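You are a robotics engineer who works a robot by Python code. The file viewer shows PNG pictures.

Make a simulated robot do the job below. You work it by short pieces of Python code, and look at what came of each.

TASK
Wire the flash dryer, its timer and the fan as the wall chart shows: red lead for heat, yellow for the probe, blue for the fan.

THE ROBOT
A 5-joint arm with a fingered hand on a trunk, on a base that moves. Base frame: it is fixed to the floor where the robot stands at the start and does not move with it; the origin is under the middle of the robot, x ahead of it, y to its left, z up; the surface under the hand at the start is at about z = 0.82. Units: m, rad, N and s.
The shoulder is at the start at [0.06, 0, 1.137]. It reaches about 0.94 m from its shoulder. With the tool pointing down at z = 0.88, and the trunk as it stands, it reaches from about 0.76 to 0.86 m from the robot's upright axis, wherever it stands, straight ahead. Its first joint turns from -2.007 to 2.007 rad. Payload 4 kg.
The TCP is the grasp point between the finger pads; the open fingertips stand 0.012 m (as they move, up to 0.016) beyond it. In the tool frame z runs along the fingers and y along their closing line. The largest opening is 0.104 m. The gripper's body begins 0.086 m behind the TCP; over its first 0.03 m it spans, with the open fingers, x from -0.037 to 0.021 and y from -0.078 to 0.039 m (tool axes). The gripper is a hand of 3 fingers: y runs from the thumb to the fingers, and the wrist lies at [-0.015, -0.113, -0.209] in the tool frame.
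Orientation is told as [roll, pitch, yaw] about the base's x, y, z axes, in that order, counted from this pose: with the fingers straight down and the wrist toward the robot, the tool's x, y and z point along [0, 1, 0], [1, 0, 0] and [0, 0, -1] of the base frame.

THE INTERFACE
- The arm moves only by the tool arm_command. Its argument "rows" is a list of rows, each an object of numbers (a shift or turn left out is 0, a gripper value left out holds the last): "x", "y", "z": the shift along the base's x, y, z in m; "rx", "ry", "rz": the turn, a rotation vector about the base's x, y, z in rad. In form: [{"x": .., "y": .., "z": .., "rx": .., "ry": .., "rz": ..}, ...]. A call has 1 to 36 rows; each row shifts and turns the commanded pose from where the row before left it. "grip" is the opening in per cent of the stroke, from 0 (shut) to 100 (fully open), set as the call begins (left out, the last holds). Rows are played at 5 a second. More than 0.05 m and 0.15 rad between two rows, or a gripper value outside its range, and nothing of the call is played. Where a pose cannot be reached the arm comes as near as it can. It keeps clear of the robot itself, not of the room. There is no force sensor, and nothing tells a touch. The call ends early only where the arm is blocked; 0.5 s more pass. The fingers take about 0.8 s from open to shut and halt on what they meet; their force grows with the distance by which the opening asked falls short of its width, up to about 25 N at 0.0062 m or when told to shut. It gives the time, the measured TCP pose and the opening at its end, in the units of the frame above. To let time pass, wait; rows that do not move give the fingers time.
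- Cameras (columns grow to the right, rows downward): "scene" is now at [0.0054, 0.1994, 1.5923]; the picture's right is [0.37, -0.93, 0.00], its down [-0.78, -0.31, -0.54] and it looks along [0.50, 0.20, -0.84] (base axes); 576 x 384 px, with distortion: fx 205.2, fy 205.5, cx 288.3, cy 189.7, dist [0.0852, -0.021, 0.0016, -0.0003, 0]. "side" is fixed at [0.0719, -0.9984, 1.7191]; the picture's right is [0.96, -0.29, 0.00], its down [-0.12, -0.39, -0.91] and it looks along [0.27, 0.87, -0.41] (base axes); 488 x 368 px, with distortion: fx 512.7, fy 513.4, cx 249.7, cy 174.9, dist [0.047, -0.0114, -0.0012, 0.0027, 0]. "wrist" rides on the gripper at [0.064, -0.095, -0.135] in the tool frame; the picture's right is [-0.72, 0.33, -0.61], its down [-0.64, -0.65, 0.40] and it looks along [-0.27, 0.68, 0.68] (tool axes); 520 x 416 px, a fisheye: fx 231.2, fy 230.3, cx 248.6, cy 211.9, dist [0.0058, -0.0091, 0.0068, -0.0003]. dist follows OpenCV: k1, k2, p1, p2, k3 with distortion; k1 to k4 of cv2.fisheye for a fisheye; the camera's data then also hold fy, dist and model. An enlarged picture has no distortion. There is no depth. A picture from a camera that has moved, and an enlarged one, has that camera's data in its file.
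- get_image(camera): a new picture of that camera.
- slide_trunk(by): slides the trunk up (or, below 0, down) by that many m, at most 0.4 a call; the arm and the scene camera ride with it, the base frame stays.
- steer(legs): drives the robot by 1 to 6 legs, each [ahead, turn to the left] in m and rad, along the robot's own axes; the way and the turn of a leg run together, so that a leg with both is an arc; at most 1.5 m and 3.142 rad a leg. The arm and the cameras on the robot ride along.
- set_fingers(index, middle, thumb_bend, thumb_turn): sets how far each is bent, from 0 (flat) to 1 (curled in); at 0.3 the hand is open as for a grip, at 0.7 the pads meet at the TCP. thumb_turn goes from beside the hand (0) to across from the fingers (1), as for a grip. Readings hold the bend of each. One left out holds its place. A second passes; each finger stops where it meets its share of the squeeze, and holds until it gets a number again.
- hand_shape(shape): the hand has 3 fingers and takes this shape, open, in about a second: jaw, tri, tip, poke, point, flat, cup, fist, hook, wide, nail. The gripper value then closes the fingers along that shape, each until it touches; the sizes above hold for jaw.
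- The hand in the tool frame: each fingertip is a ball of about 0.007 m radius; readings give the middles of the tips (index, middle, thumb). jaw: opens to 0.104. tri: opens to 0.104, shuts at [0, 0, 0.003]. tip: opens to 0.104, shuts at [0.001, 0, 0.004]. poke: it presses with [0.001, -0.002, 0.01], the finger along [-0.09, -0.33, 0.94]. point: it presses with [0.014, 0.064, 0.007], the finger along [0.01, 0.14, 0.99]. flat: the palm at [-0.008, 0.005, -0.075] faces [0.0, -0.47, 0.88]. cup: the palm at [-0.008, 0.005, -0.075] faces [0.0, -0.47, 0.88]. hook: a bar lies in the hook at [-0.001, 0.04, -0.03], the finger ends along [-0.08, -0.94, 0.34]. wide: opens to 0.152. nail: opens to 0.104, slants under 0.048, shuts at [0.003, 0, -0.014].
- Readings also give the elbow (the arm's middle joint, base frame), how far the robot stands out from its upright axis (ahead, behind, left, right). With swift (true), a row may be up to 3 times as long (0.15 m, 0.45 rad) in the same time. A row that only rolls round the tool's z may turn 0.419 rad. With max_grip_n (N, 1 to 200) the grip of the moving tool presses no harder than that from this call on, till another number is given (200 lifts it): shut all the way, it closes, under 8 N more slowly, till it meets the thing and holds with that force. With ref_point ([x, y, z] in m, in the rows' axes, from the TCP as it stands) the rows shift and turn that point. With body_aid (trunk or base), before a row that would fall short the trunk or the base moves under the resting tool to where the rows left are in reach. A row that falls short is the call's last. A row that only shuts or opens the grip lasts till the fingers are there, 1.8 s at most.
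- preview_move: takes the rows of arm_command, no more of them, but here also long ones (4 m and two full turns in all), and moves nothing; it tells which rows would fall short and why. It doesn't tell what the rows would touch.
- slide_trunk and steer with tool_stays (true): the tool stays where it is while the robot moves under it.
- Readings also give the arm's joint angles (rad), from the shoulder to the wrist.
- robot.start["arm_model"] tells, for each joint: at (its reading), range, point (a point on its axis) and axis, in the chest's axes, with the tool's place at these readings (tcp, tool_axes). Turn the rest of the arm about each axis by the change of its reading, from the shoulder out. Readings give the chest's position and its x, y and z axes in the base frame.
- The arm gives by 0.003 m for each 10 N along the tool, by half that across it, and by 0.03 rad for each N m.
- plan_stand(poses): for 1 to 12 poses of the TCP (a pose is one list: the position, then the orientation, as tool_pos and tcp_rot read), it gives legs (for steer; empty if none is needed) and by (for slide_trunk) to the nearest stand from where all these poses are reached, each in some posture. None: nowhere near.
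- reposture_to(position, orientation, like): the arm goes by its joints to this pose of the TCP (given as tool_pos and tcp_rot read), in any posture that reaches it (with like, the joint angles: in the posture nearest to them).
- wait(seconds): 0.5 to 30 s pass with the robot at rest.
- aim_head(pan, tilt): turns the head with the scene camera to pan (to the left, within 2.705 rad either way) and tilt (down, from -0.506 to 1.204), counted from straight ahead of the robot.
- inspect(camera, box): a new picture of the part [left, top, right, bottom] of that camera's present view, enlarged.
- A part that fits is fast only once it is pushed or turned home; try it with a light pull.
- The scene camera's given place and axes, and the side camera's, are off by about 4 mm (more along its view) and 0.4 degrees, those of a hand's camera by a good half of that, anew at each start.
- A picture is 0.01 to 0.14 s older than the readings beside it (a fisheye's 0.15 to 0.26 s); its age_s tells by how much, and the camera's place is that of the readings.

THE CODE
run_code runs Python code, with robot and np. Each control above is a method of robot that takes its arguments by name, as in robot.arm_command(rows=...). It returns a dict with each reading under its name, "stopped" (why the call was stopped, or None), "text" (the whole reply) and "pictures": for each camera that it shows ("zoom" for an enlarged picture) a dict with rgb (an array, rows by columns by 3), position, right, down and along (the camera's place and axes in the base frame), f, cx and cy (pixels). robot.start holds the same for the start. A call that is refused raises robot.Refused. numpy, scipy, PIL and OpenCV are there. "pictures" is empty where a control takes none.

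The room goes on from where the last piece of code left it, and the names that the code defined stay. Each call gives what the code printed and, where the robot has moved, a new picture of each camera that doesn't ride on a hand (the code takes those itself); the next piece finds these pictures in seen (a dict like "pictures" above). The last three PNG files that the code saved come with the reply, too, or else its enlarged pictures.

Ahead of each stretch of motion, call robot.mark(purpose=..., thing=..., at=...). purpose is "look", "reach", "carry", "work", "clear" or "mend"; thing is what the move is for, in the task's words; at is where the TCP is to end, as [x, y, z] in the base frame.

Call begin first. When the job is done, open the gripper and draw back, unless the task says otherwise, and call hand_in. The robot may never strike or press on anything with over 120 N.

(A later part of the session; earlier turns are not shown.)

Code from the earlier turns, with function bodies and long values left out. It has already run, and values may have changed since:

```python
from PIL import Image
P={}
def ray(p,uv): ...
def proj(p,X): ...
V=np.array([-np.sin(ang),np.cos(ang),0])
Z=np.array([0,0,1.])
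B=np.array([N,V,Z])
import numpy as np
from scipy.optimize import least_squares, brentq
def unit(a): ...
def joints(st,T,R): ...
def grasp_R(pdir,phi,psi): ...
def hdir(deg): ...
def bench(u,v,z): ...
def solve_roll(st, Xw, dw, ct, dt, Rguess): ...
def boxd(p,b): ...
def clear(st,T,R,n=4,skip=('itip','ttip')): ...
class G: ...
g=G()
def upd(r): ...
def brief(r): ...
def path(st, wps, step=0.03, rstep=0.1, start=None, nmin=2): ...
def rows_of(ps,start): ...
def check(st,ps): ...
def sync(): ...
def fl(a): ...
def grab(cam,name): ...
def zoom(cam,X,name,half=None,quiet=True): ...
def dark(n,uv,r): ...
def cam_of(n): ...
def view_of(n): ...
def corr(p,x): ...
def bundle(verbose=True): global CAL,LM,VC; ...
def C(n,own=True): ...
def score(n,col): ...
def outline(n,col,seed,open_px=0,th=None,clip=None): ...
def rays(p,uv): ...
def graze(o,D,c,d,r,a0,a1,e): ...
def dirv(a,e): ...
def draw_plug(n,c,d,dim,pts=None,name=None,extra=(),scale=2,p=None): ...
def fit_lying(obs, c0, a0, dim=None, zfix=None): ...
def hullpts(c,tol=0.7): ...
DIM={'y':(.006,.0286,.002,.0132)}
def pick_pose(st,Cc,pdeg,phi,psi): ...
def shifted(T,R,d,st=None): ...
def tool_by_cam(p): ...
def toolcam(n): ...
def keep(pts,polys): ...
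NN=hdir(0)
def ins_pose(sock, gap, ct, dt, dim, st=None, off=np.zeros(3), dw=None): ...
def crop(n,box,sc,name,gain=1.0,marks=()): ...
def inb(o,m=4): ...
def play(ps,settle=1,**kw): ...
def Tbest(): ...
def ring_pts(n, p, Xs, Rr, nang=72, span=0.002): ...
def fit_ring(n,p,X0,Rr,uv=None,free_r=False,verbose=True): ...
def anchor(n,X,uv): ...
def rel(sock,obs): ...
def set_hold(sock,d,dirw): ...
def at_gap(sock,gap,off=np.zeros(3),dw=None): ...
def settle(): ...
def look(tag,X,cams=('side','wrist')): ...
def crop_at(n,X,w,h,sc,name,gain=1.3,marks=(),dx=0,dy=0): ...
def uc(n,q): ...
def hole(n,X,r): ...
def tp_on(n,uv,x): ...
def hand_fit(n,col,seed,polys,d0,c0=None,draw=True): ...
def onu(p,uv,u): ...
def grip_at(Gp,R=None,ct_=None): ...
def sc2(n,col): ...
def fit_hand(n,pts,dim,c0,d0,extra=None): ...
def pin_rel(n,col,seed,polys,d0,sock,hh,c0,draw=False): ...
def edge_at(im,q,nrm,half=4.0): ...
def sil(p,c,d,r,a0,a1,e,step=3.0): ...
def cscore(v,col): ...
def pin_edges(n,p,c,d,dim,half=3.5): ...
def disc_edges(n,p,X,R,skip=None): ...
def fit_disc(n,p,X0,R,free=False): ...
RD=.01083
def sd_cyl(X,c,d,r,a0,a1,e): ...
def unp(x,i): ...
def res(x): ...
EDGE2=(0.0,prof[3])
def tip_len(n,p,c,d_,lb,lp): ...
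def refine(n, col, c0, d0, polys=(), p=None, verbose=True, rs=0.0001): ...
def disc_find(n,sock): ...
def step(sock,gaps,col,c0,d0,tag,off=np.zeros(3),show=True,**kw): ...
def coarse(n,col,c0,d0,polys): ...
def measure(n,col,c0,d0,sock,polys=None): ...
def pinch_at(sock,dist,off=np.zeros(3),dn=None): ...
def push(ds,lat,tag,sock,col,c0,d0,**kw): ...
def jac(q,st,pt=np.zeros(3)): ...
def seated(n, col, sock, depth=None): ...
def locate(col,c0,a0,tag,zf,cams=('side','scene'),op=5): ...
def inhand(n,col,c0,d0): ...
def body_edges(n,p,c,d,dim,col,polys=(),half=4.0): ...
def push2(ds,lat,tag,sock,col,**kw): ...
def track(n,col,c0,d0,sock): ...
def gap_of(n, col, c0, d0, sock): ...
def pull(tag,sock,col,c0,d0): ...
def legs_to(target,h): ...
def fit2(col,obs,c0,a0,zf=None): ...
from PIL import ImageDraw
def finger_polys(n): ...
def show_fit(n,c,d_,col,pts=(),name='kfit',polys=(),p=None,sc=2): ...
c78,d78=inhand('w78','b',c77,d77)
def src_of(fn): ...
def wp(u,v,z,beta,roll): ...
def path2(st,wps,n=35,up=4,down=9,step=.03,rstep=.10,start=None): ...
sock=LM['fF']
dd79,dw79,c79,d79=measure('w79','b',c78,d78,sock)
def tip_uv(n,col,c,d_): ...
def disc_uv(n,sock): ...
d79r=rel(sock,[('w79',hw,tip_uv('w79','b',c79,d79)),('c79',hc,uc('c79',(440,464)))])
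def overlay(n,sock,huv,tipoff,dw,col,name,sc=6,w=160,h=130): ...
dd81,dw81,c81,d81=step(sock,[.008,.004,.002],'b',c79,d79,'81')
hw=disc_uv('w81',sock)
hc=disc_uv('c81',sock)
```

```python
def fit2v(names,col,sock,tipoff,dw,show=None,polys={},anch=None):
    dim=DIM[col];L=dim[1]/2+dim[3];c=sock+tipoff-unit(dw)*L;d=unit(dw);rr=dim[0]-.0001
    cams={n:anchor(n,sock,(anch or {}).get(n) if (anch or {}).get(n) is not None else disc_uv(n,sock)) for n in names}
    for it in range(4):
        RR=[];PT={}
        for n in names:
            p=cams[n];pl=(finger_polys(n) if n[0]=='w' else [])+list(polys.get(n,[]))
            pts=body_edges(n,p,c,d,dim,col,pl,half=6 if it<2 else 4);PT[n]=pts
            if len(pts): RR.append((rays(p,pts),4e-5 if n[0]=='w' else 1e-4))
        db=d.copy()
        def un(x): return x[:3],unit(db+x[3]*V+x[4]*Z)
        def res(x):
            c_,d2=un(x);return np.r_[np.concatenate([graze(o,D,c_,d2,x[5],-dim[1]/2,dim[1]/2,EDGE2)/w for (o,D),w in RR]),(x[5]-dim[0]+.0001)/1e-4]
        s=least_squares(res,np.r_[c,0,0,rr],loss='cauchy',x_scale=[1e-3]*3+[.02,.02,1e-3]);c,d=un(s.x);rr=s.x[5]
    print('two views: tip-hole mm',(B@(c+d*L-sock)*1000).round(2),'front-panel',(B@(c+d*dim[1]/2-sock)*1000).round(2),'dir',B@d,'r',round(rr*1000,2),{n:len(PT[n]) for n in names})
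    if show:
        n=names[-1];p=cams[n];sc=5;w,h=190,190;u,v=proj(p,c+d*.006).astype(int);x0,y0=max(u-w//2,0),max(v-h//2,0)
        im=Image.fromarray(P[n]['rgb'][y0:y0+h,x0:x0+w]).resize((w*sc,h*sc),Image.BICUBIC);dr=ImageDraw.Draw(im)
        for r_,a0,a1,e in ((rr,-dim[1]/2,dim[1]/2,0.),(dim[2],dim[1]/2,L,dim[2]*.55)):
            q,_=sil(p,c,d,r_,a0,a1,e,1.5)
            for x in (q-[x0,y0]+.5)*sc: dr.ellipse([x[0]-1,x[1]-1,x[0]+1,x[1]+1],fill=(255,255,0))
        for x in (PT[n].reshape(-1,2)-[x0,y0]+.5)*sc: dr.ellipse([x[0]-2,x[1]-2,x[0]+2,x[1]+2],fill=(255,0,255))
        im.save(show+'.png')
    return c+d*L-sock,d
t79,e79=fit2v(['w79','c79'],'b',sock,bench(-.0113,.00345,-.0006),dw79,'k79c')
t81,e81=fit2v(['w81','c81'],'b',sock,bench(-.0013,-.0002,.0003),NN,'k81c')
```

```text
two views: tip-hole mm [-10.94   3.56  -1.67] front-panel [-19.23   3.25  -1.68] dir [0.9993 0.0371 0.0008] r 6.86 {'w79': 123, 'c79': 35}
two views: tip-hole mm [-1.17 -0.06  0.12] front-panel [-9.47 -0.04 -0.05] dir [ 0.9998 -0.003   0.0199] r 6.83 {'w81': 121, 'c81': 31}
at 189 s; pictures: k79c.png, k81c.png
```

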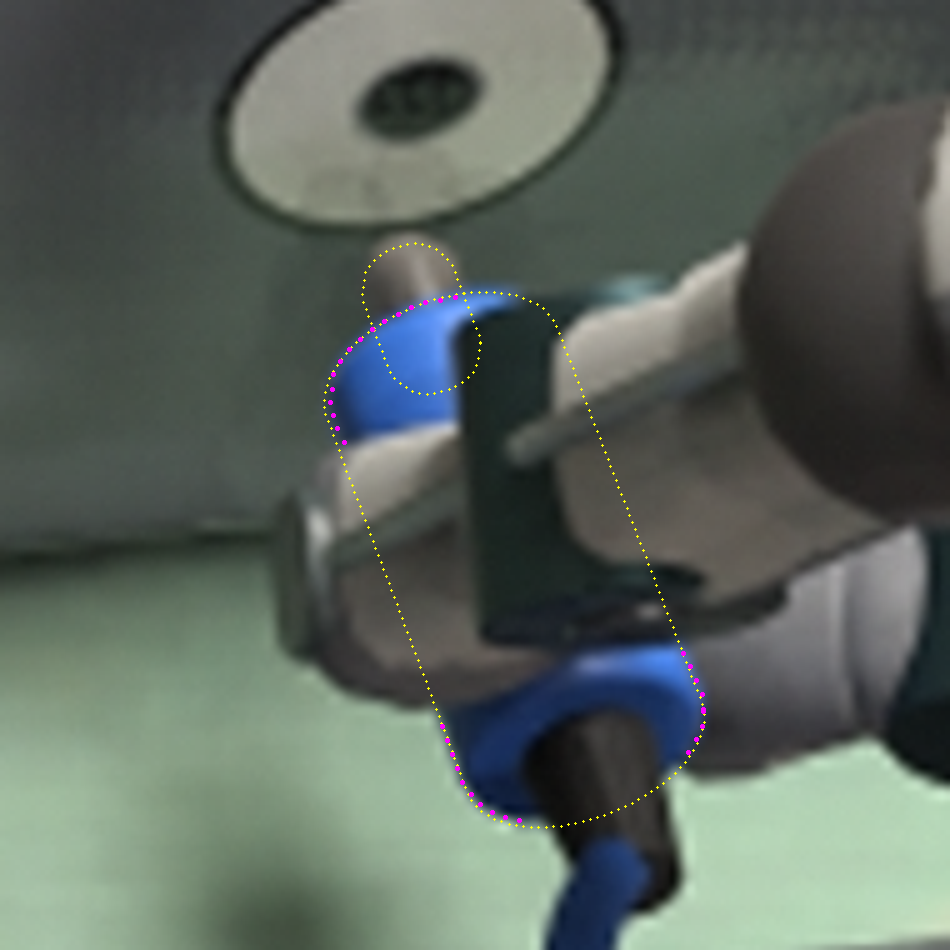

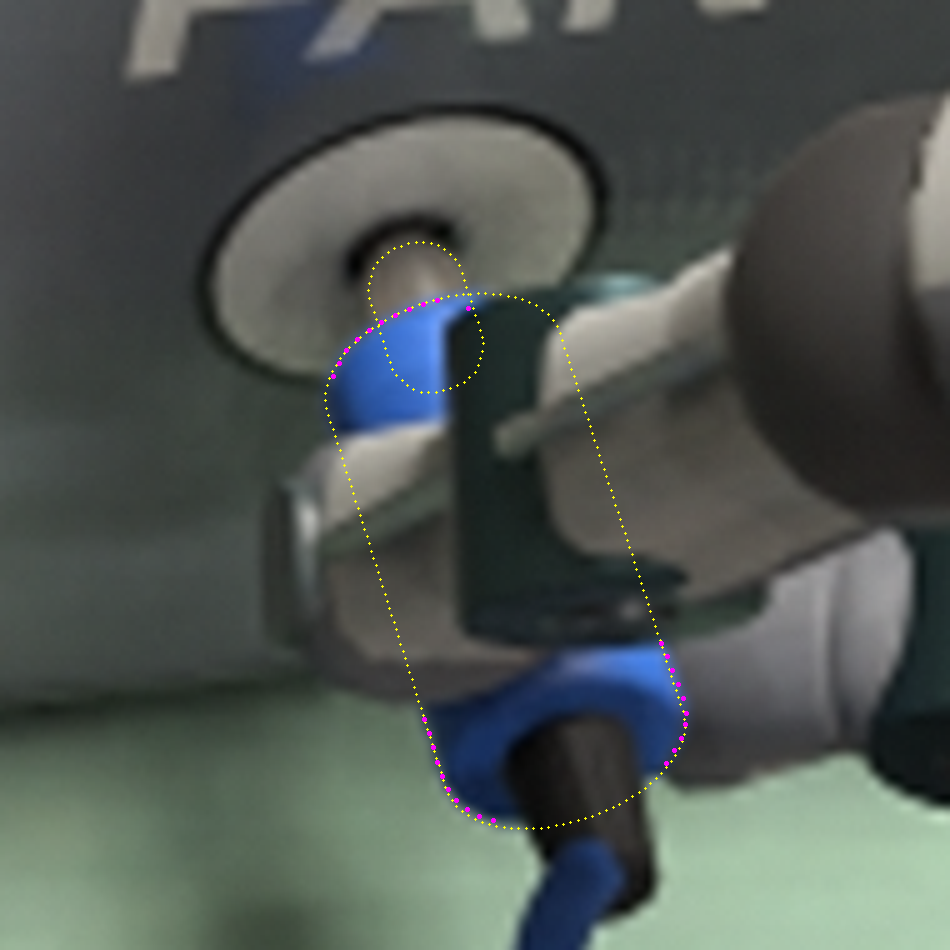

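```python
DIM['b']=(.00690,.02786,.00268,.0086)
robot.mark(purpose='work',thing='blue lead, plug into the fan socket',at=[float(x) for x in at_gap(sock,-.0086)[0]])
set_hold(sock,bench(-.0009,-.00006,.0001),bench(1,0,.015))
def look2(tag,col,tipoff,dw,show=True):
    zoom('wrist',sock-.02*NN,'w'+tag,half=44);zoom('scene',sock-.012*NN,'c'+tag,half=12)
    Tb,Rb=Tbest();g.off=Tb-g.Tc;print('tips',g.r['fingertips'],'w',g.r['gripper_width'],'arm off',(B@g.off*1000).round(1))
    t_,e_=fit2v(['w'+tag,'c'+tag],col,sock,tipoff,dw,'k'+tag+'c' if show else None)
    pa=anchor('w'+tag,sock,disc_uv('w'+tag,sock));Tq,Rq=tool_by_cam(P['w'+tag]);Tq=Tq+pa['position']-C('w'+tag)['position']
    cw=sock+t_-e_*(DIM[col][1]/2+DIM[col][3]);c=Rq.T@(cw-Tq);d_=Rq.T@e_;t=np.array(g.r['fingertips']);m=(t[0]+t[2])/2;up=np.cross(unit(t[0]-t[2]),d_);up*=-np.sign(up[2])
    print('  in hand c',c,'d',d_,'deeper',round((c-m)@up*1000,1),'ahead',round((c-m)@d_*1000,1));g.c,g.d=c,d_
    return t_,e_
play([at_gap(sock,x) for x in (-.0005,-.002,-.003)],settle=0);settle()
t82,e82=look2('82','b',bench(.003,0,0),NN)
crop_at('w82',sock,240,200,4,'k82w',1.1,dx=50)
```

```text
t 190.0 stopped None | tcp(bench) [ 0.7656 -0.0794  0.8648] w 0.0034 tips [[0.0006, 0.0105, 0.0054], [-0.0085, -0.0031, -0.0541], [0.0002, -0.0126, 0.004]] bend [0.66, 0.97, 0.68, 1.0] q [-0.03, 0.766, 0.0, 1.836, 0.0, 0.112, 1.66] chestz 1.1374
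  off the aim: pos [-0.0004  0.0008  0.0001] rot [0.0001 0.0015 0.0008]
tips [[0.0006, 0.0105, 0.0054], [-0.0085, -0.0031, -0.0541], [0.0002, -0.0126, 0.004]] w 0.0035 arm off [-0.7  1.6  0.1]
two views: tip-hole mm [ 0.49 -0.11  0.6 ] front-panel [-8.11 -0.17  0.34] dir [0.9995 0.0067 0.0309] r 6.82 {'w82': 119, 'c82': 33}
  in hand c [ 0.0032 -0.0007  0.0086] d [ 0.8743 -0.0139  0.4852] deeper -2.0 ahead 4.3
k82w crop origin 54 81 scale 4
at 191 s; pictures: scene, side, c82.png, k82c.png, k82w.png
```

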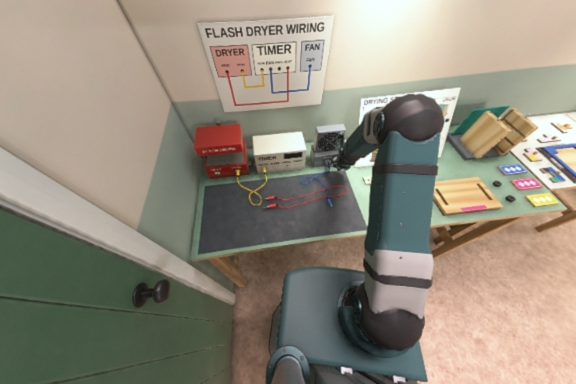

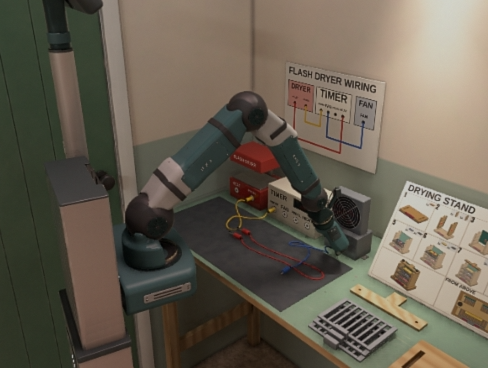

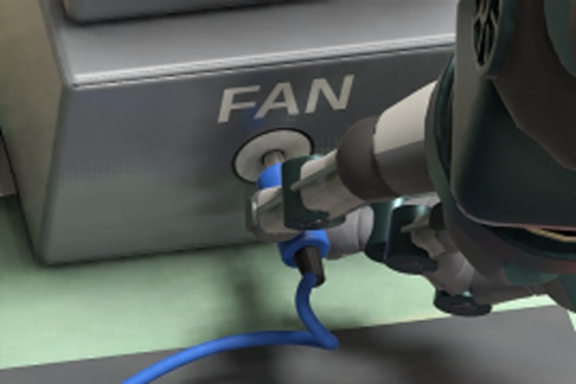

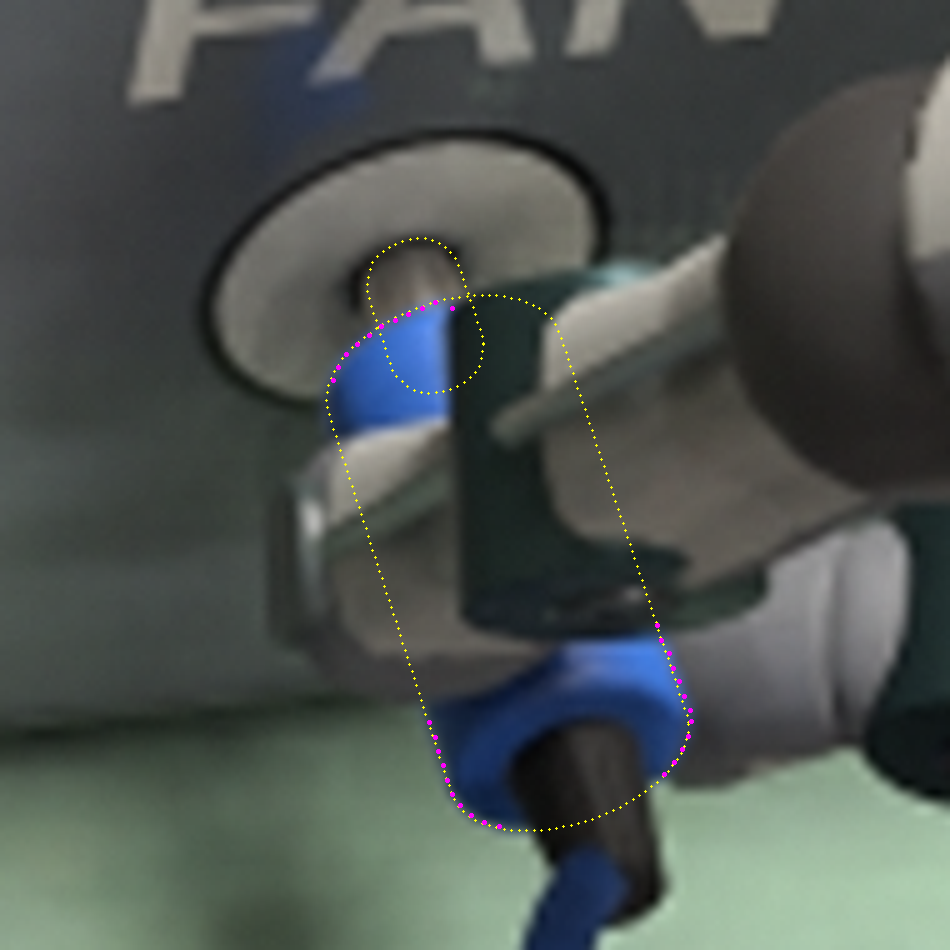

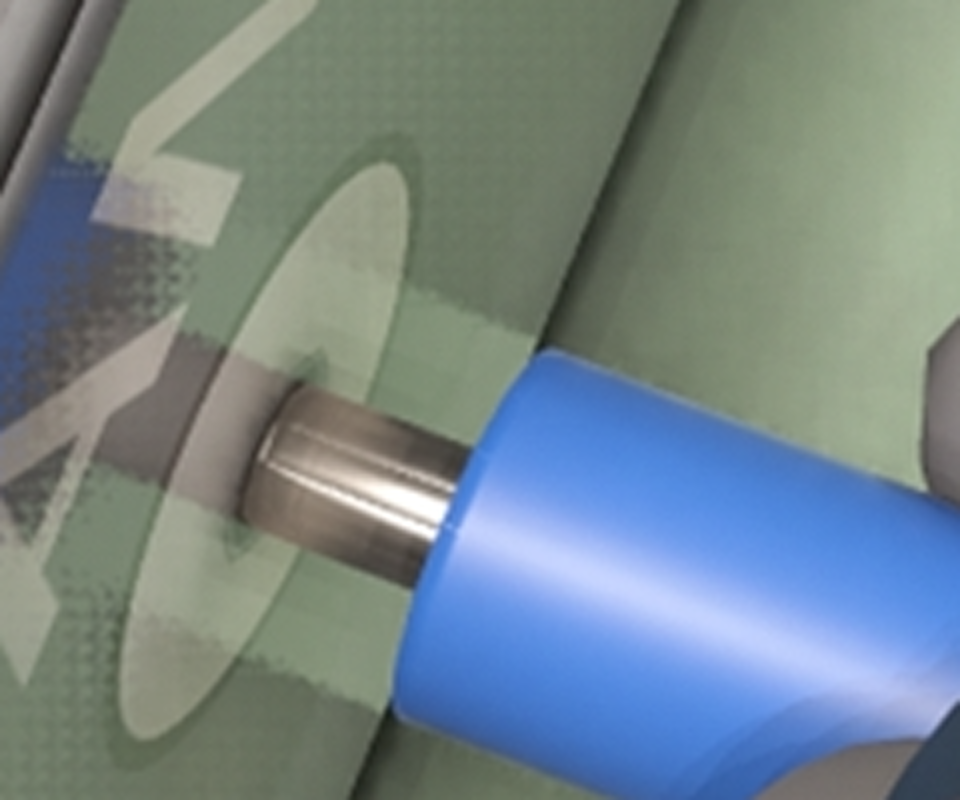

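```python
off=bench(0,0,-.0007);dwv=bench(1,-.004,-.014)
play([at_gap(sock,-.001,off*.3,unit(NN+dwv)),at_gap(sock,.0005,off,dwv)],settle=0,grip=0,max_grip_n=9);settle()
t83,e83=look2('83','b',bench(-.0005,0,0),NN)
crop_at('w83',sock,240,200,4,'k83w',1.1,dx=50)
```

```text
t 191.4 stopped None | tcp(bench) [ 0.7632 -0.0798  0.8638] w 0.0044 tips [[0.0006, 0.0105, 0.0054], [-0.008, -0.0029, -0.0568], [0.0008, -0.013, 0.0035]] bend [0.66, 1.0, 0.68, 1.0] q [-0.028, 0.763, 0.0, 1.838, 0.0, 0.124, 1.667] chestz 1.1374
  off the aim: pos [ 0.0007  0.0003 -0.0007] rot [ 0.0015 -0.0019  0.0003]
tips [[0.0006, 0.0105, 0.0054], [-0.0082, -0.0036, -0.0559], [0.0012, -0.0127, 0.0027]] w 0.0044 arm off [-0.1  1.2  0.7]
two views: tip-hole mm [-1.08 -0.05  0.24] front-panel [-9.68 -0.02  0.08] dir [ 0.9998 -0.0032  0.0186] r 6.89 {'w83': 118, 'c83': 33}
  in hand c [ 0.0035 -0.0001  0.0103] d [ 0.8746 -0.0121  0.4848] deeper -4.1 ahead 5.3
k83w crop origin 54 82 scale 4
at 192 s; pictures: scene, side, c83.png, k83c.png, k83w.png
```

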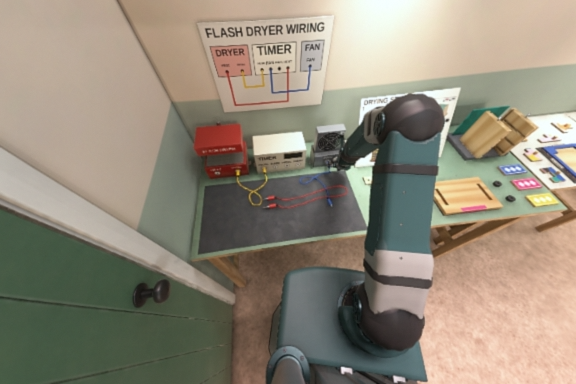

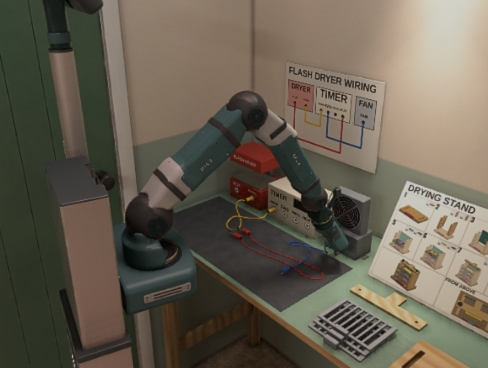

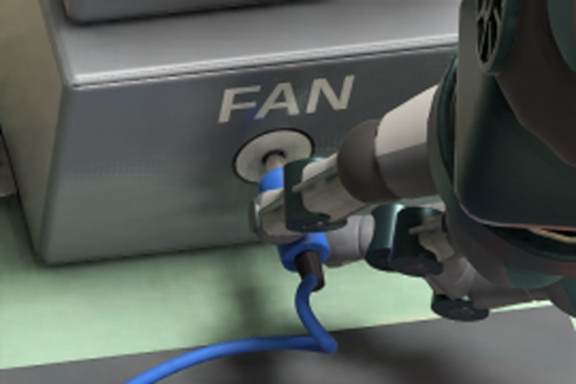

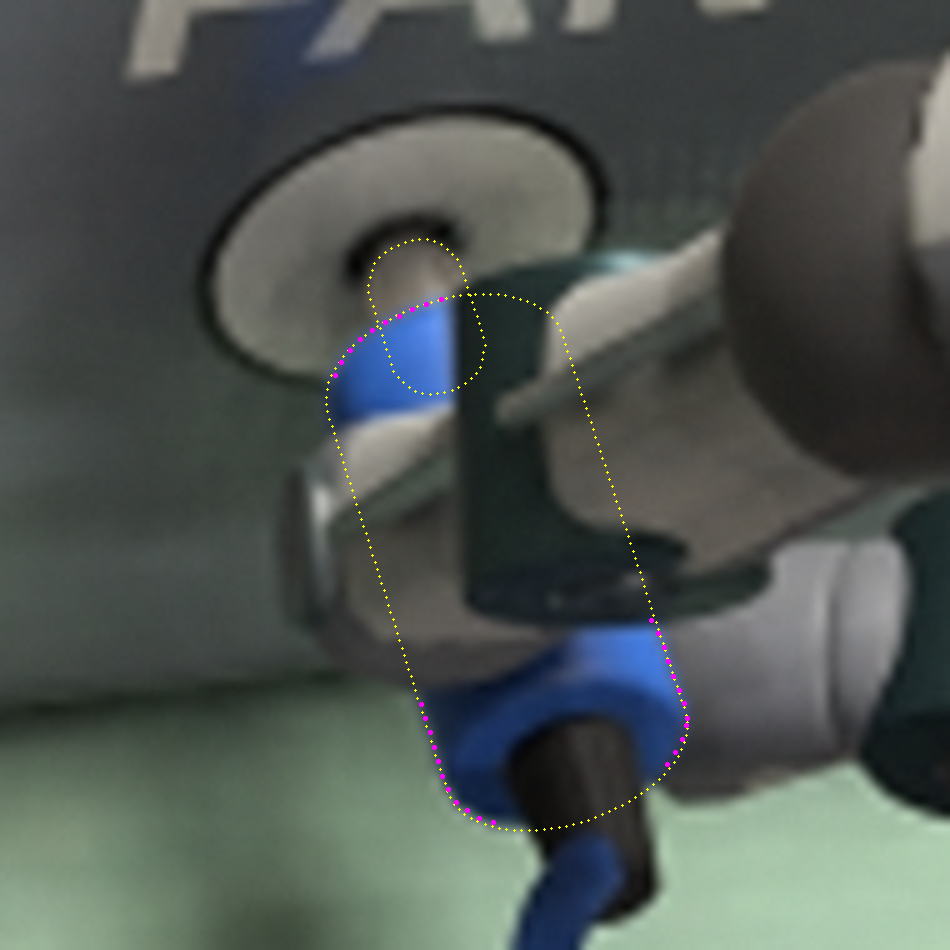

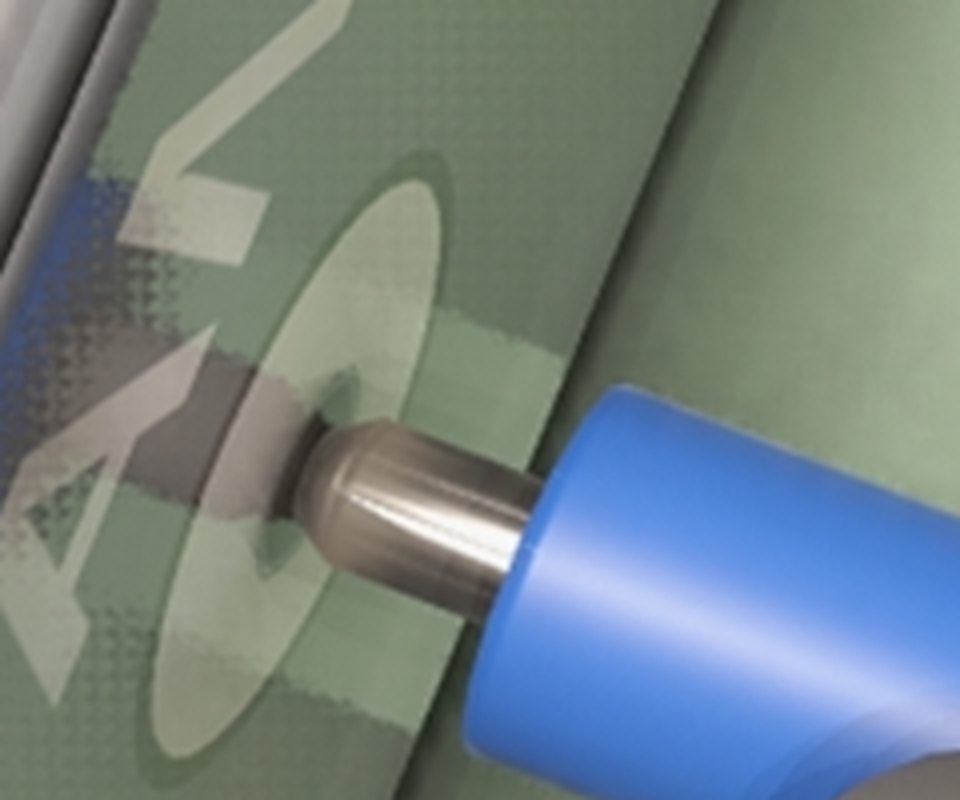

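```python
for n,tt,ee in (('w79',t79,e79),('w81',t81,e81),('w82',t82,e82),('w83',t83,e83)):
    Tq,Rq=tool_by_cam(P[n]);p=C(n,False);o_,dd=ray(p,disc_find(n,sock));X0=o_+dd*((sock-o_)@dd);Xs,_,_=fit_disc(n,p,X0,RD);Xf,_,_=fit_disc(n,p,X0,RD,True)
    L=DIM['b'][1]/2+(.0083 if n<'w82' else .0086)
    cw=tt-ee*L
    print(n,'TCP-hole',(B@(Tq-Xs)*1000).round(2),(B@(Tq-Xf)*1000).round(2),'plug c',(B@cw*1000).round(2),'in tool',(Rq.T@(cw+Xs-Tq)*1000).round(2),(Rq.T@(cw+Xf-Tq)*1000).round(2))
ims=[]
for n in ('w81','w82','w83'):
    p=toolcam(n);u,v=proj(p,np.array([.003,-.002,.004])).astype(int)
    ims.append(np.array(Image.fromarray(P[n]['rgb']).transform((600,600),Image.AFFINE,(.5,0,proj(p,np.array([.003,-.002,.004]))[0]-170,0,.5,proj(p,np.array([.003,-.002,.004]))[1]-150),Image.BICUBIC)))
im=Image.fromarray(np.hstack(ims));dr=ImageDraw.Draw(im)
for k in range(3):
    for y in range(0,600,100): dr.line([(k*600,y),(k*600+600,y)],fill=(255,255,0))
    for x in range(0,600,100): dr.line([(k*600+x,0),(k*600+x,600)],fill=(255,255,0))
im.save('kcmp.png')
```

```text
w79 TCP-hole [-40.74  -1.35   2.4 ] [-40.91  -1.38   2.92] plug c [-33.15   2.74  -1.69] in tool [ 3.8  -0.75  8.72] [ 3.72 -0.47  9.18]
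w81 TCP-hole [-31.29  -3.91   3.79] [-31.45  -3.95   4.39] plug c [-23.4    0.    -0.33] in tool [ 3.87 -0.69  8.89] [ 3.74 -0.38  9.41]
w82 TCP-hole [-28.92  -4.19   3.47] [-29.1   -4.24   4.16] plug c [-22.03  -0.27  -0.09] in tool [ 3.36 -1.09  7.95] [ 3.2  -0.73  8.55]
w83 TCP-hole [-31.25  -4.02   3.46] [-31.8   -4.2    5.66] plug c [-23.61   0.03  -0.18] in tool [ 3.96 -1.21  8.42] [ 3.5  -0.08 10.34]
at 192 s; pictures: kcmp.png
```

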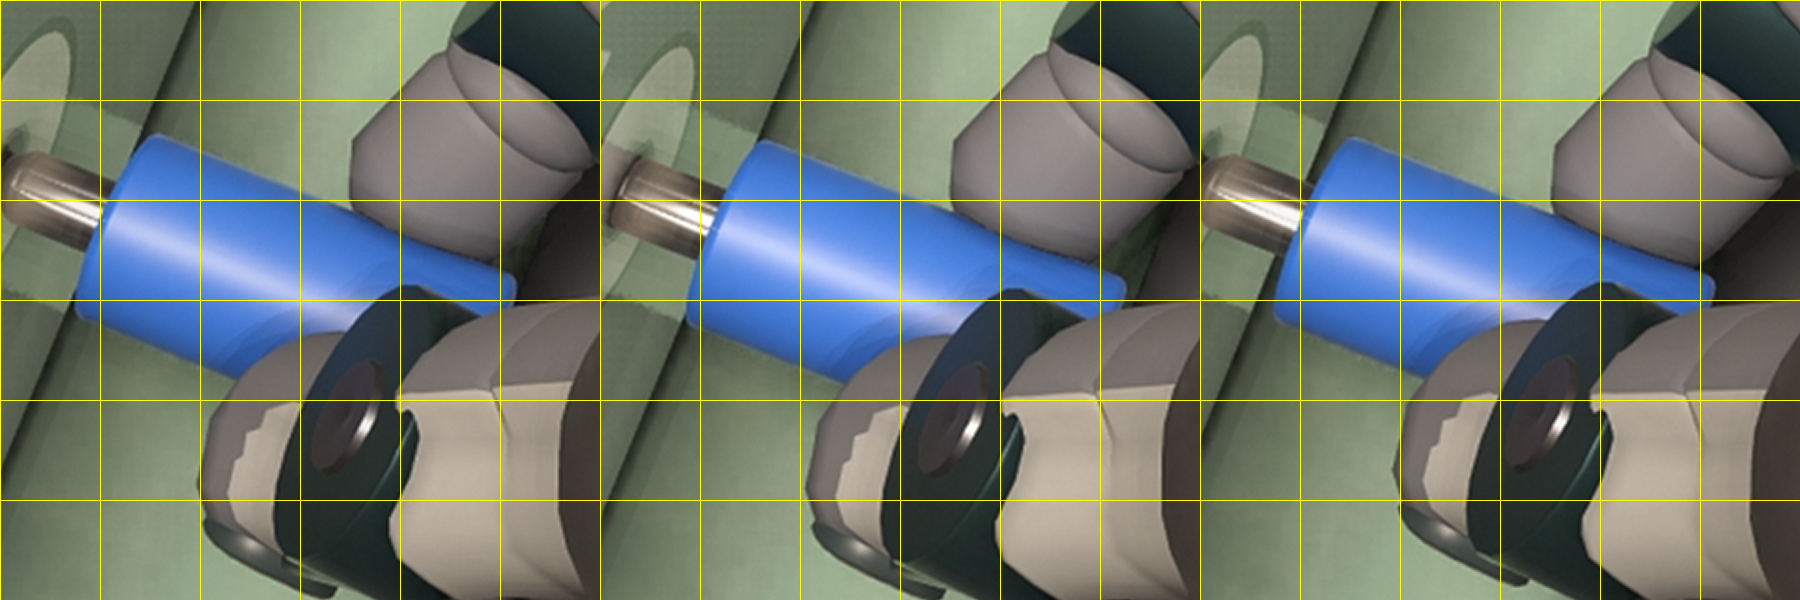

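```python
def look2(tag,col,tipoff,dw,show=True,cam2='scene'):
    n2={'scene':'c','side':'s'}[cam2]+tag
    zoom('wrist',sock-(.012+DIM[col][3]*.7)*NN,'w'+tag,half=44 if col!='r' else 52);zoom(cam2,sock-(.006+DIM[col][3]*.7)*NN,n2,half=12)
    Tb,Rb=Tbest();g.off=Tb-g.Tc;print('tips',g.r['fingertips'],'w',g.r['gripper_width'],'arm off',(B@g.off*1000).round(1))
    t_,e_=fit2v(['w'+tag,n2],col,sock,tipoff,dw,'k'+tag+'c' if show else None)
    n='w'+tag;Tq,Rq=tool_by_cam(P[n]);p=C(n,False);o_,dd=ray(p,disc_find(n,sock));X0=o_+dd*((sock-o_)@dd);Xs,_,_=fit_disc(n,p,X0,RD)
    cw=Xs+t_-e_*(DIM[col][1]/2+DIM[col][3]);c=Rq.T@(cw-Tq);d_=Rq.T@e_;t=np.array(g.r['fingertips']);m=(t[0]+t[2])/2;up=np.cross(unit(t[0]-t[2]),d_);up*=-np.sign(up[2])
    print('  TCP-hole',(B@(Tq-Xs)*1000).round(2),'in hand c',c,'d',d_,'deeper',round((c-m)@up*1000,1),'ahead',round((c-m)@d_*1000,1));g.c,g.d=c,d_
    return t_,e_
set_hold(sock,t83,e83)
play([at_gap(sock,x,bench(0,0,-.0001),bench(1,0,.005)) for x in (-.0005,-.002,-.0035,-.005)],settle=0);settle()
t84,e84=look2('84','b',bench(.003,0,0),NN)
crop_at('w84',sock,240,200,4,'k84w',1.1,dx=50)
```

```text
t 193.2 stopped None | tcp(bench) [ 0.7678 -0.0799  0.8657] w 0.0054 tips [[0.0007, 0.0084, 0.0036], [-0.0077, -0.0026, -0.0564], [0.0012, -0.0127, 0.0027]] bend [0.67, 1.0, 0.67, 1.0] q [-0.028, 0.77, 0.0, 1.81, 0.0, 0.161, 1.658] chestz 1.1374
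  off the aim: pos [-0.0009  0.0002  0.0012] rot [-0.0019  0.0032  0.0055]
tips [[0.0007, 0.0084, 0.0036], [-0.0084, -0.0022, -0.0598], [0.0012, -0.0121, 0.0031]] w 0.0052 arm off [-2.3  1.1  1. ]
two views: tip-hole mm [ 1.25 -0.15  0.15] front-panel [-7.35 -0.26  0.05] dir [0.9998 0.0133 0.0117] r 6.84 {'w84': 103, 'c84': 38}
  TCP-hole [-27.75  -4.7    3.97] in hand c [ 0.0029 -0.0011  0.0082] d [ 0.8759 -0.0229  0.482 ] deeper -3.3 ahead 4.0
k84w crop origin 65 83 scale 4
at 194 s; pictures: scene, side, c84.png, k84c.png, k84w.png
```

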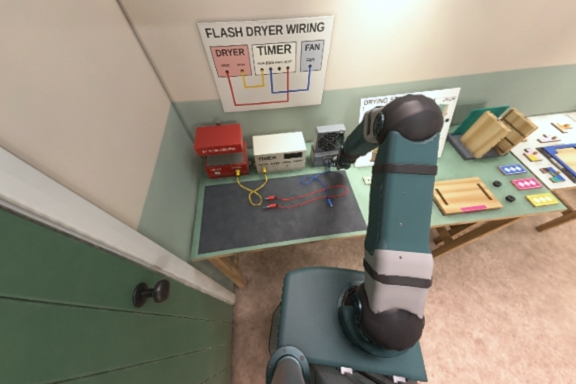

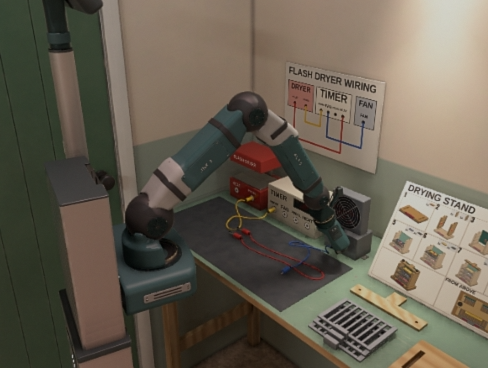

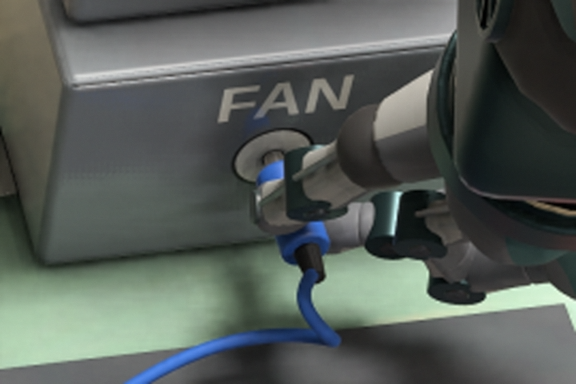

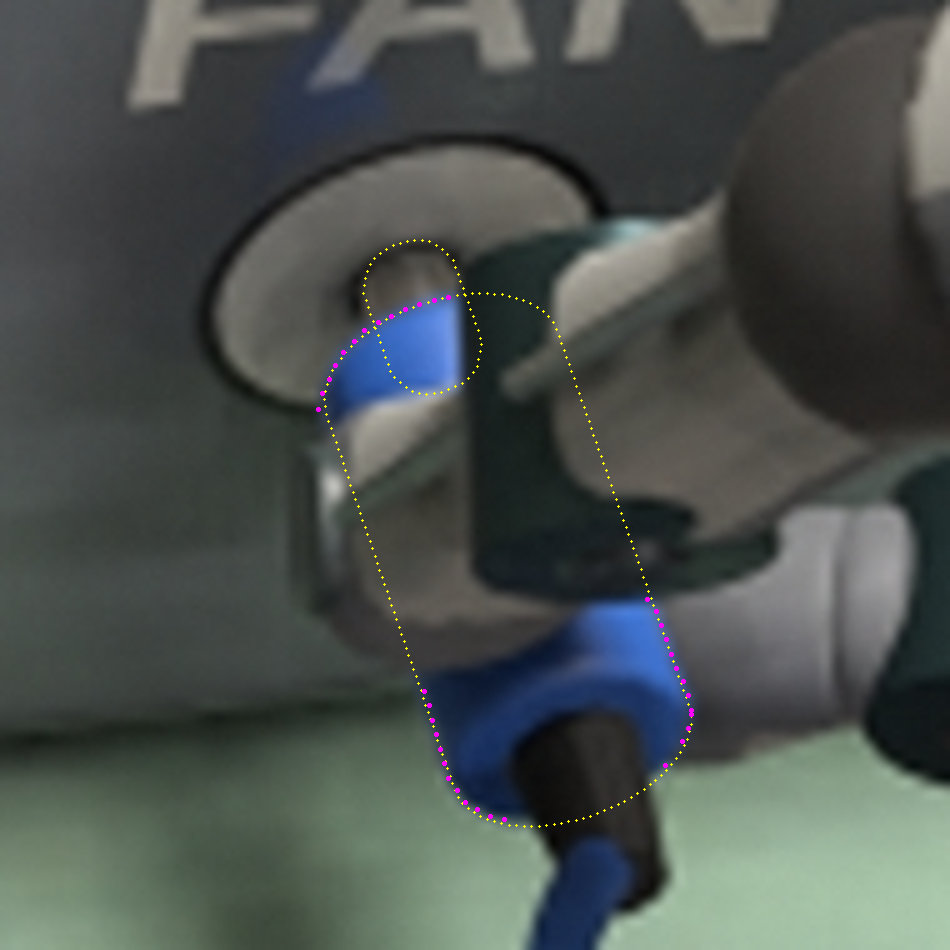

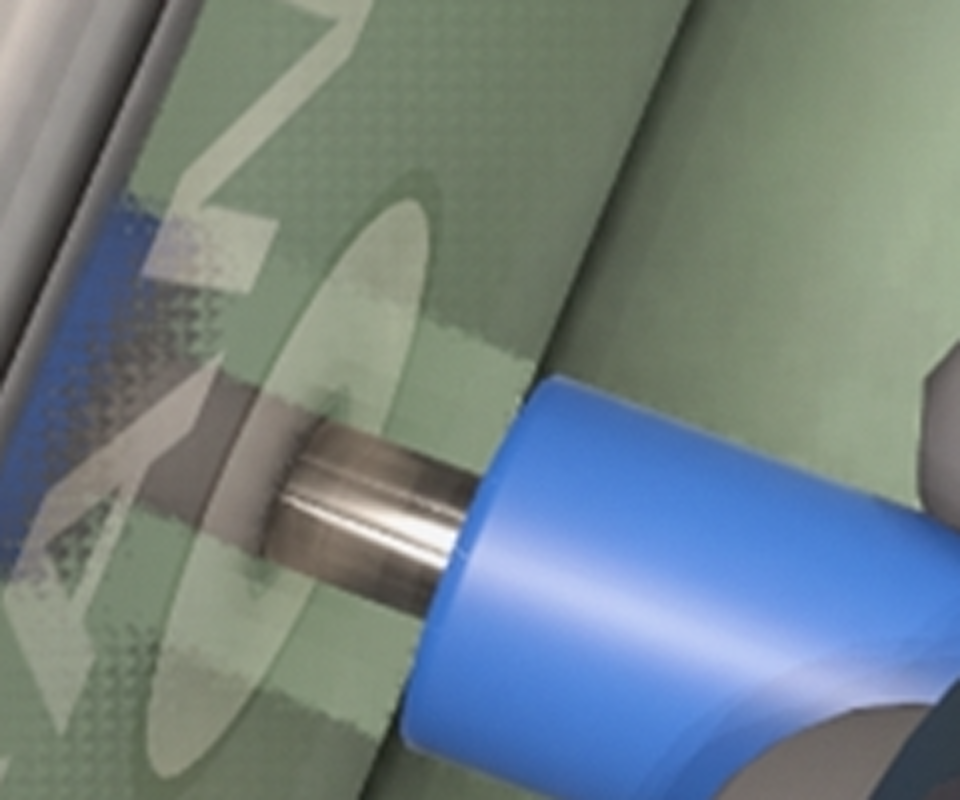

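```python
deep=unit(g.Rc@np.cross(g.d,[0,1,0]));deep*=-np.sign(deep[2]);print(B@deep)
T_,R_=g.Tc.copy(),g.Rc.copy();m=np.array([.001,-.001,.004]);DT=g.d.copy()
def nudge(ds,**kw):
    T_,R_=g.Tc.copy(),g.Rc.copy();m=np.array([.001,-.001,.004])
    play([solve_roll(g.st,T_+R_@m+x,R_@DT,m,DT,R_) for x in ds],settle=0,**kw);settle()
nudge([deep*.001,deep*.0022],grip=0,max_grip_n=5)
t85,e85=look2('85','b',t84,e84)
crop_at('w85',sock-.01*NN,340,280,3,'k85w',1.1,dx=50)
```

```text
[ 0.0051  0.5826 -0.8128]
t 194.5 stopped None | tcp(bench) [ 0.7663 -0.079   0.8644] w 0.0036 tips [[0.0014, 0.0099, 0.0038], [-0.0084, -0.0022, -0.0598], [0.0008, -0.0117, 0.0038]] bend [0.67, 1.0, 0.68, 1.0] q [-0.031, 0.773, 0.0, 1.808, 0.0, 0.159, 1.66] chestz 1.1374
  off the aim: pos [-0.0024 -0.0002  0.0016] rot [-0.0029 -0.      0.0071]
tips [[0.0014, 0.0099, 0.0038], [-0.0073, -0.003, -0.0576], [0.0008, -0.0117, 0.0038]] w 0.0046 arm off [-1.7  0.9  1.6]
two views: tip-hole mm [ 1.67 -0.13 -0.07] front-panel [-6.91  0.18 -0.47] dir [ 0.9982 -0.0366  0.0473] r 6.81 {'w85': 112, 'c85': 37}
  TCP-hole [-27.16  -3.42   2.71] in hand c [ 0.0029 -0.0011  0.0079] d [ 0.9022 -0.0039  0.4312] deeper -2.9 ahead 3.4
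k85w crop origin 77 71 scale 3
at 195 s; pictures: scene, side, c85.png, k85c.png, k85w.png
```

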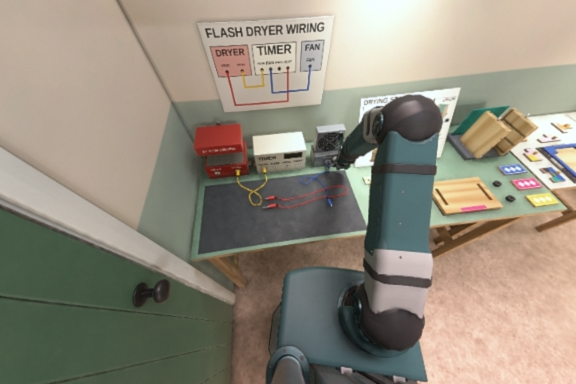

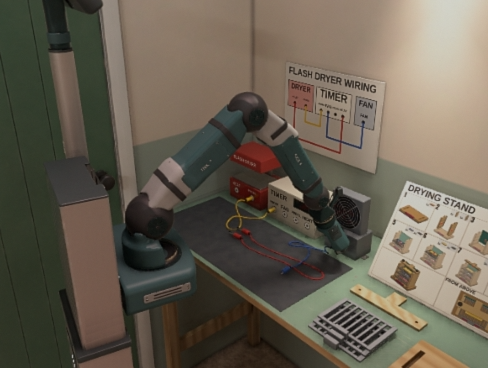

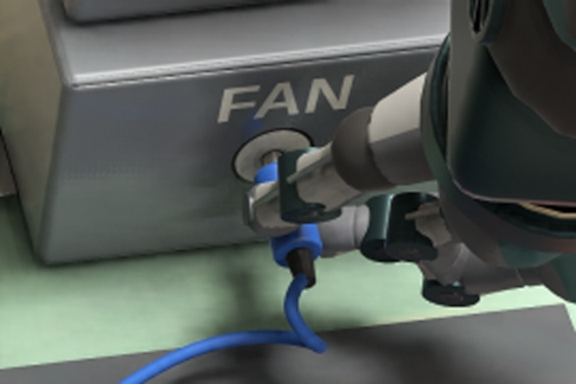

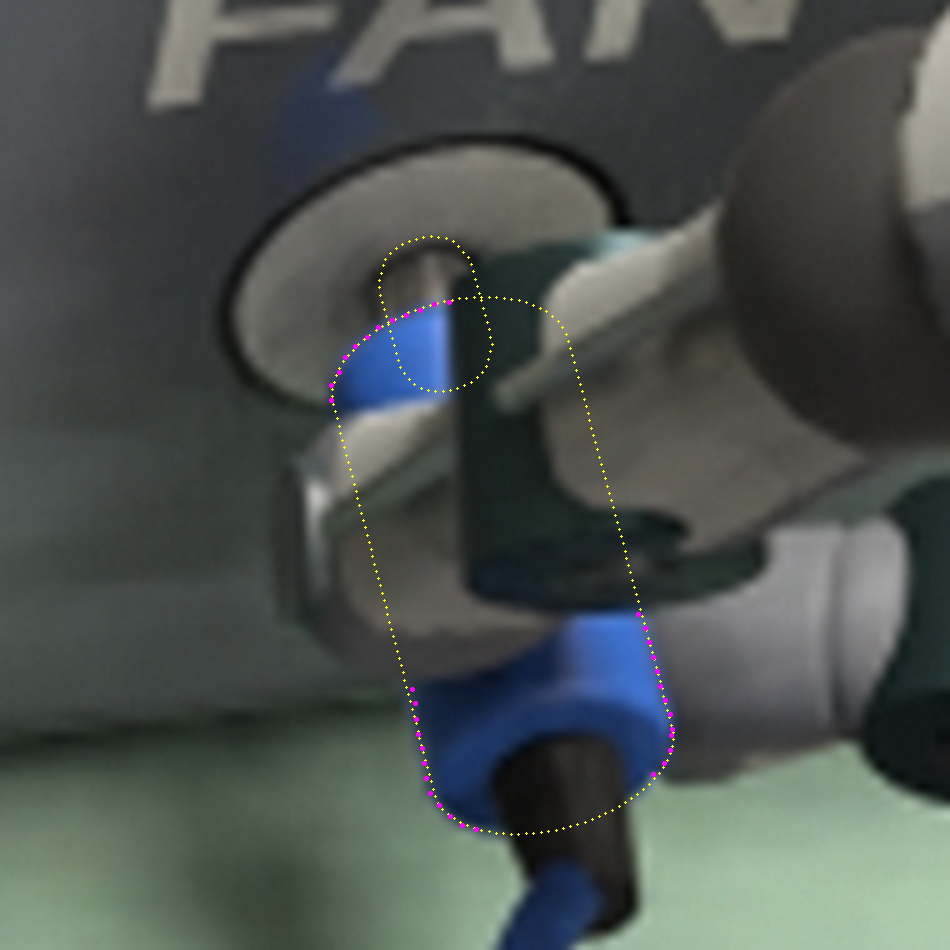

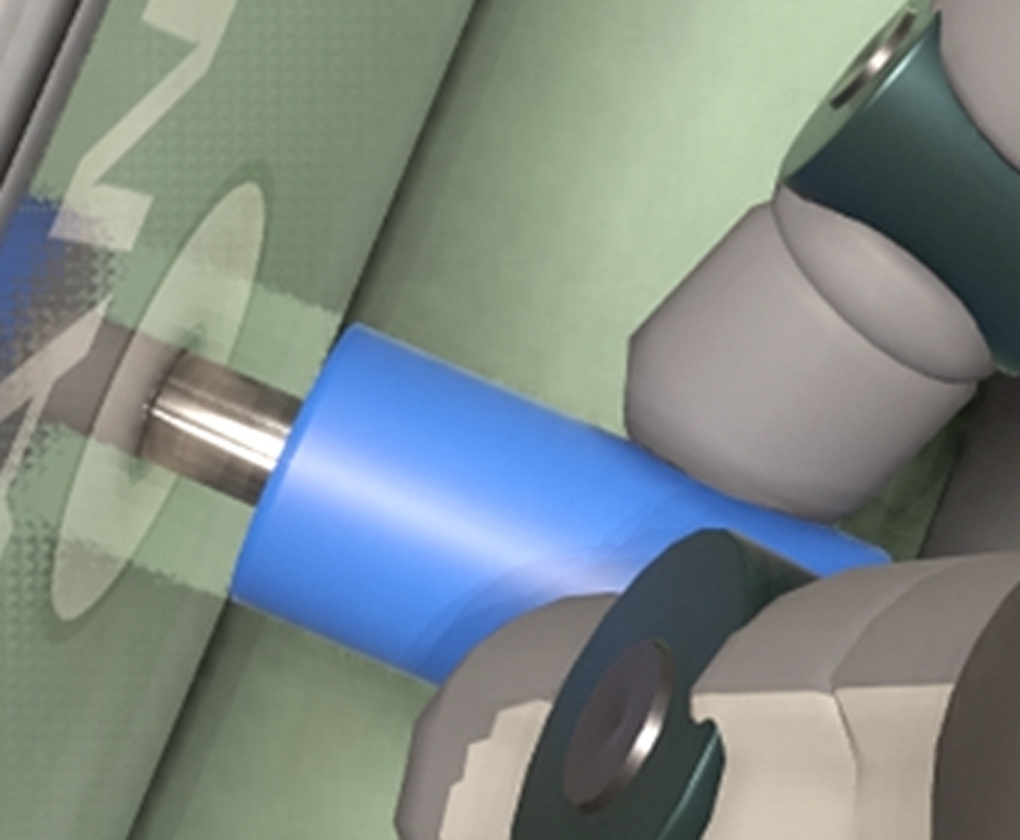

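```python
lat=bench(0,-.0009,.0012)
nudge([NN*.0008+lat*.5,NN*.0016+lat,NN*.0025+lat],grip=0,max_grip_n=6.5)
t86,e86=look2('86','b',t85+NN*.0015,NN)
crop_at('w86',sock-.01*NN,340,280,3,'k86w',1.1,dx=50)
```

```text
t 195.8 stopped None | tcp(bench) [ 0.769  -0.0776  0.8645] w 0.0051 tips [[0.0014, 0.0099, 0.0038], [-0.0073, -0.003, -0.0576], [0.0012, -0.0123, 0.0028]] bend [0.67, 1.0, 0.67, 1.0] q [-0.031, 0.775, 0.0, 1.799, 0.0, 0.166, 1.66] chestz 1.1381
  off the aim: pos [-0.0022  0.0021  0.0005] rot [0.0003 0.0008 0.0057]
tips [[0.0016, 0.005, 0.0034], [-0.0081, -0.0034, -0.0585], [0.0033, -0.0075, 0.0028]] w 0.0051 arm off [-1.   0.1  1.8]
Traceback (most recent call last):
  File "code130", line 3, in <module>
    t86,e86=look2('86','b',t85+NN*.0015,NN)
            ~~~~~^^^^^^^^^^^^^^^^^^^^^^^^^^
  File "code128", line 5, in look2
    t_,e_=fit2v(['w'+tag,n2],col,sock,tipoff,dw,'k'+tag+'c' if show else None)
          ~~~~~^^^^^^^^^^^^^^^^^^^^^^^^^^^^^^^^^^^^^^^^^^^^^^^^^^^^^^^^^^^^^^^
  File "code124", line 3, in fit2v
    cams={n:anchor(n,sock,(anch or {}).get(n) if (anch or {}).get(n) is not None else disc_uv(n,sock)) for n in names}
                                                                                      ~~~~~~~^^^^^^^^
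  File "code122", line 3, in disc_uv
    p=C(n,False) if n[0]=='w' else C(n);o_,dd=ray(p,disc_find(n,sock));X0=o_+dd*((sock-o_)@dd);Xs,_,_=fit_disc(n,p,X0,RD,True);return proj(p,Xs)
                                                                                                      ~~~~~~~~^^^^^^^^^^^^^^^^
IndexError: too many indices for array: array is 1-dimensional, but 2 were indexed
at 196 s; pictures: scene, side, w86.png, c86.png
```

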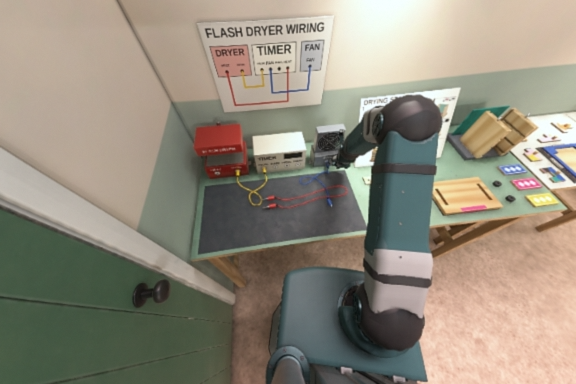

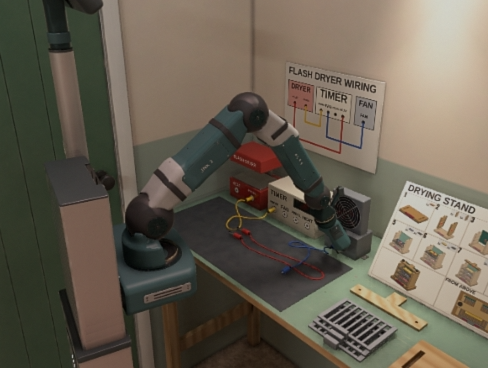

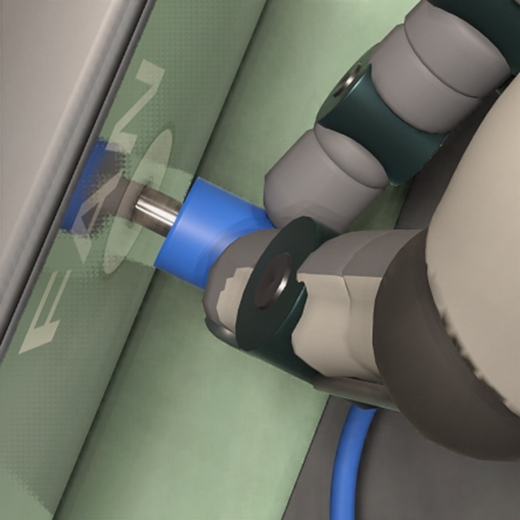

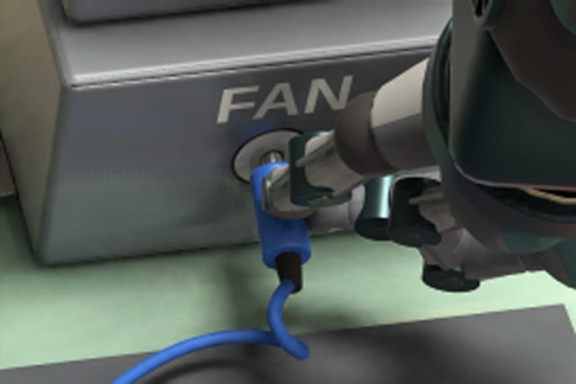

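```python
zoom('wrist',sock-.018*NN,'w87',half=44);zoom('scene',sock-.012*NN,'c87',half=12);zoom('side',sock-.03*NN,'s87',half=20)
hc=disc_uv('c87',sock);print(hc,disc_uv('c85',sock),proj(C('c87'),sock),proj(C('c85'),sock))
crop_at('w87',sock-.006*NN,260,220,4,'k87w',1.1,dx=20)
crop_at('c87',sock-.02*NN,220,220,4,'k87c',1.1)
```

```text
Traceback (most recent call last):
  File "code131", line 2, in <module>
    hc=disc_uv('c87',sock);print(hc,disc_uv('c85',sock),proj(C('c87'),sock),proj(C('c85'),sock))
  File "code122", line 3, in disc_uv
    p=C(n,False) if n[0]=='w' else C(n);o_,dd=ray(p,disc_find(n,sock));X0=o_+dd*((sock-o_)@dd);Xs,_,_=fit_disc(n,p,X0,RD,True);return proj(p,Xs)
                                                                                                      ~~~~~~~~^^^^^^^^^^^^^^^^
IndexError: too many indices for array: array is 1-dimensional, but 2 were indexed
at 196 s; pictures: w87.png, c87.png, s87.png
```

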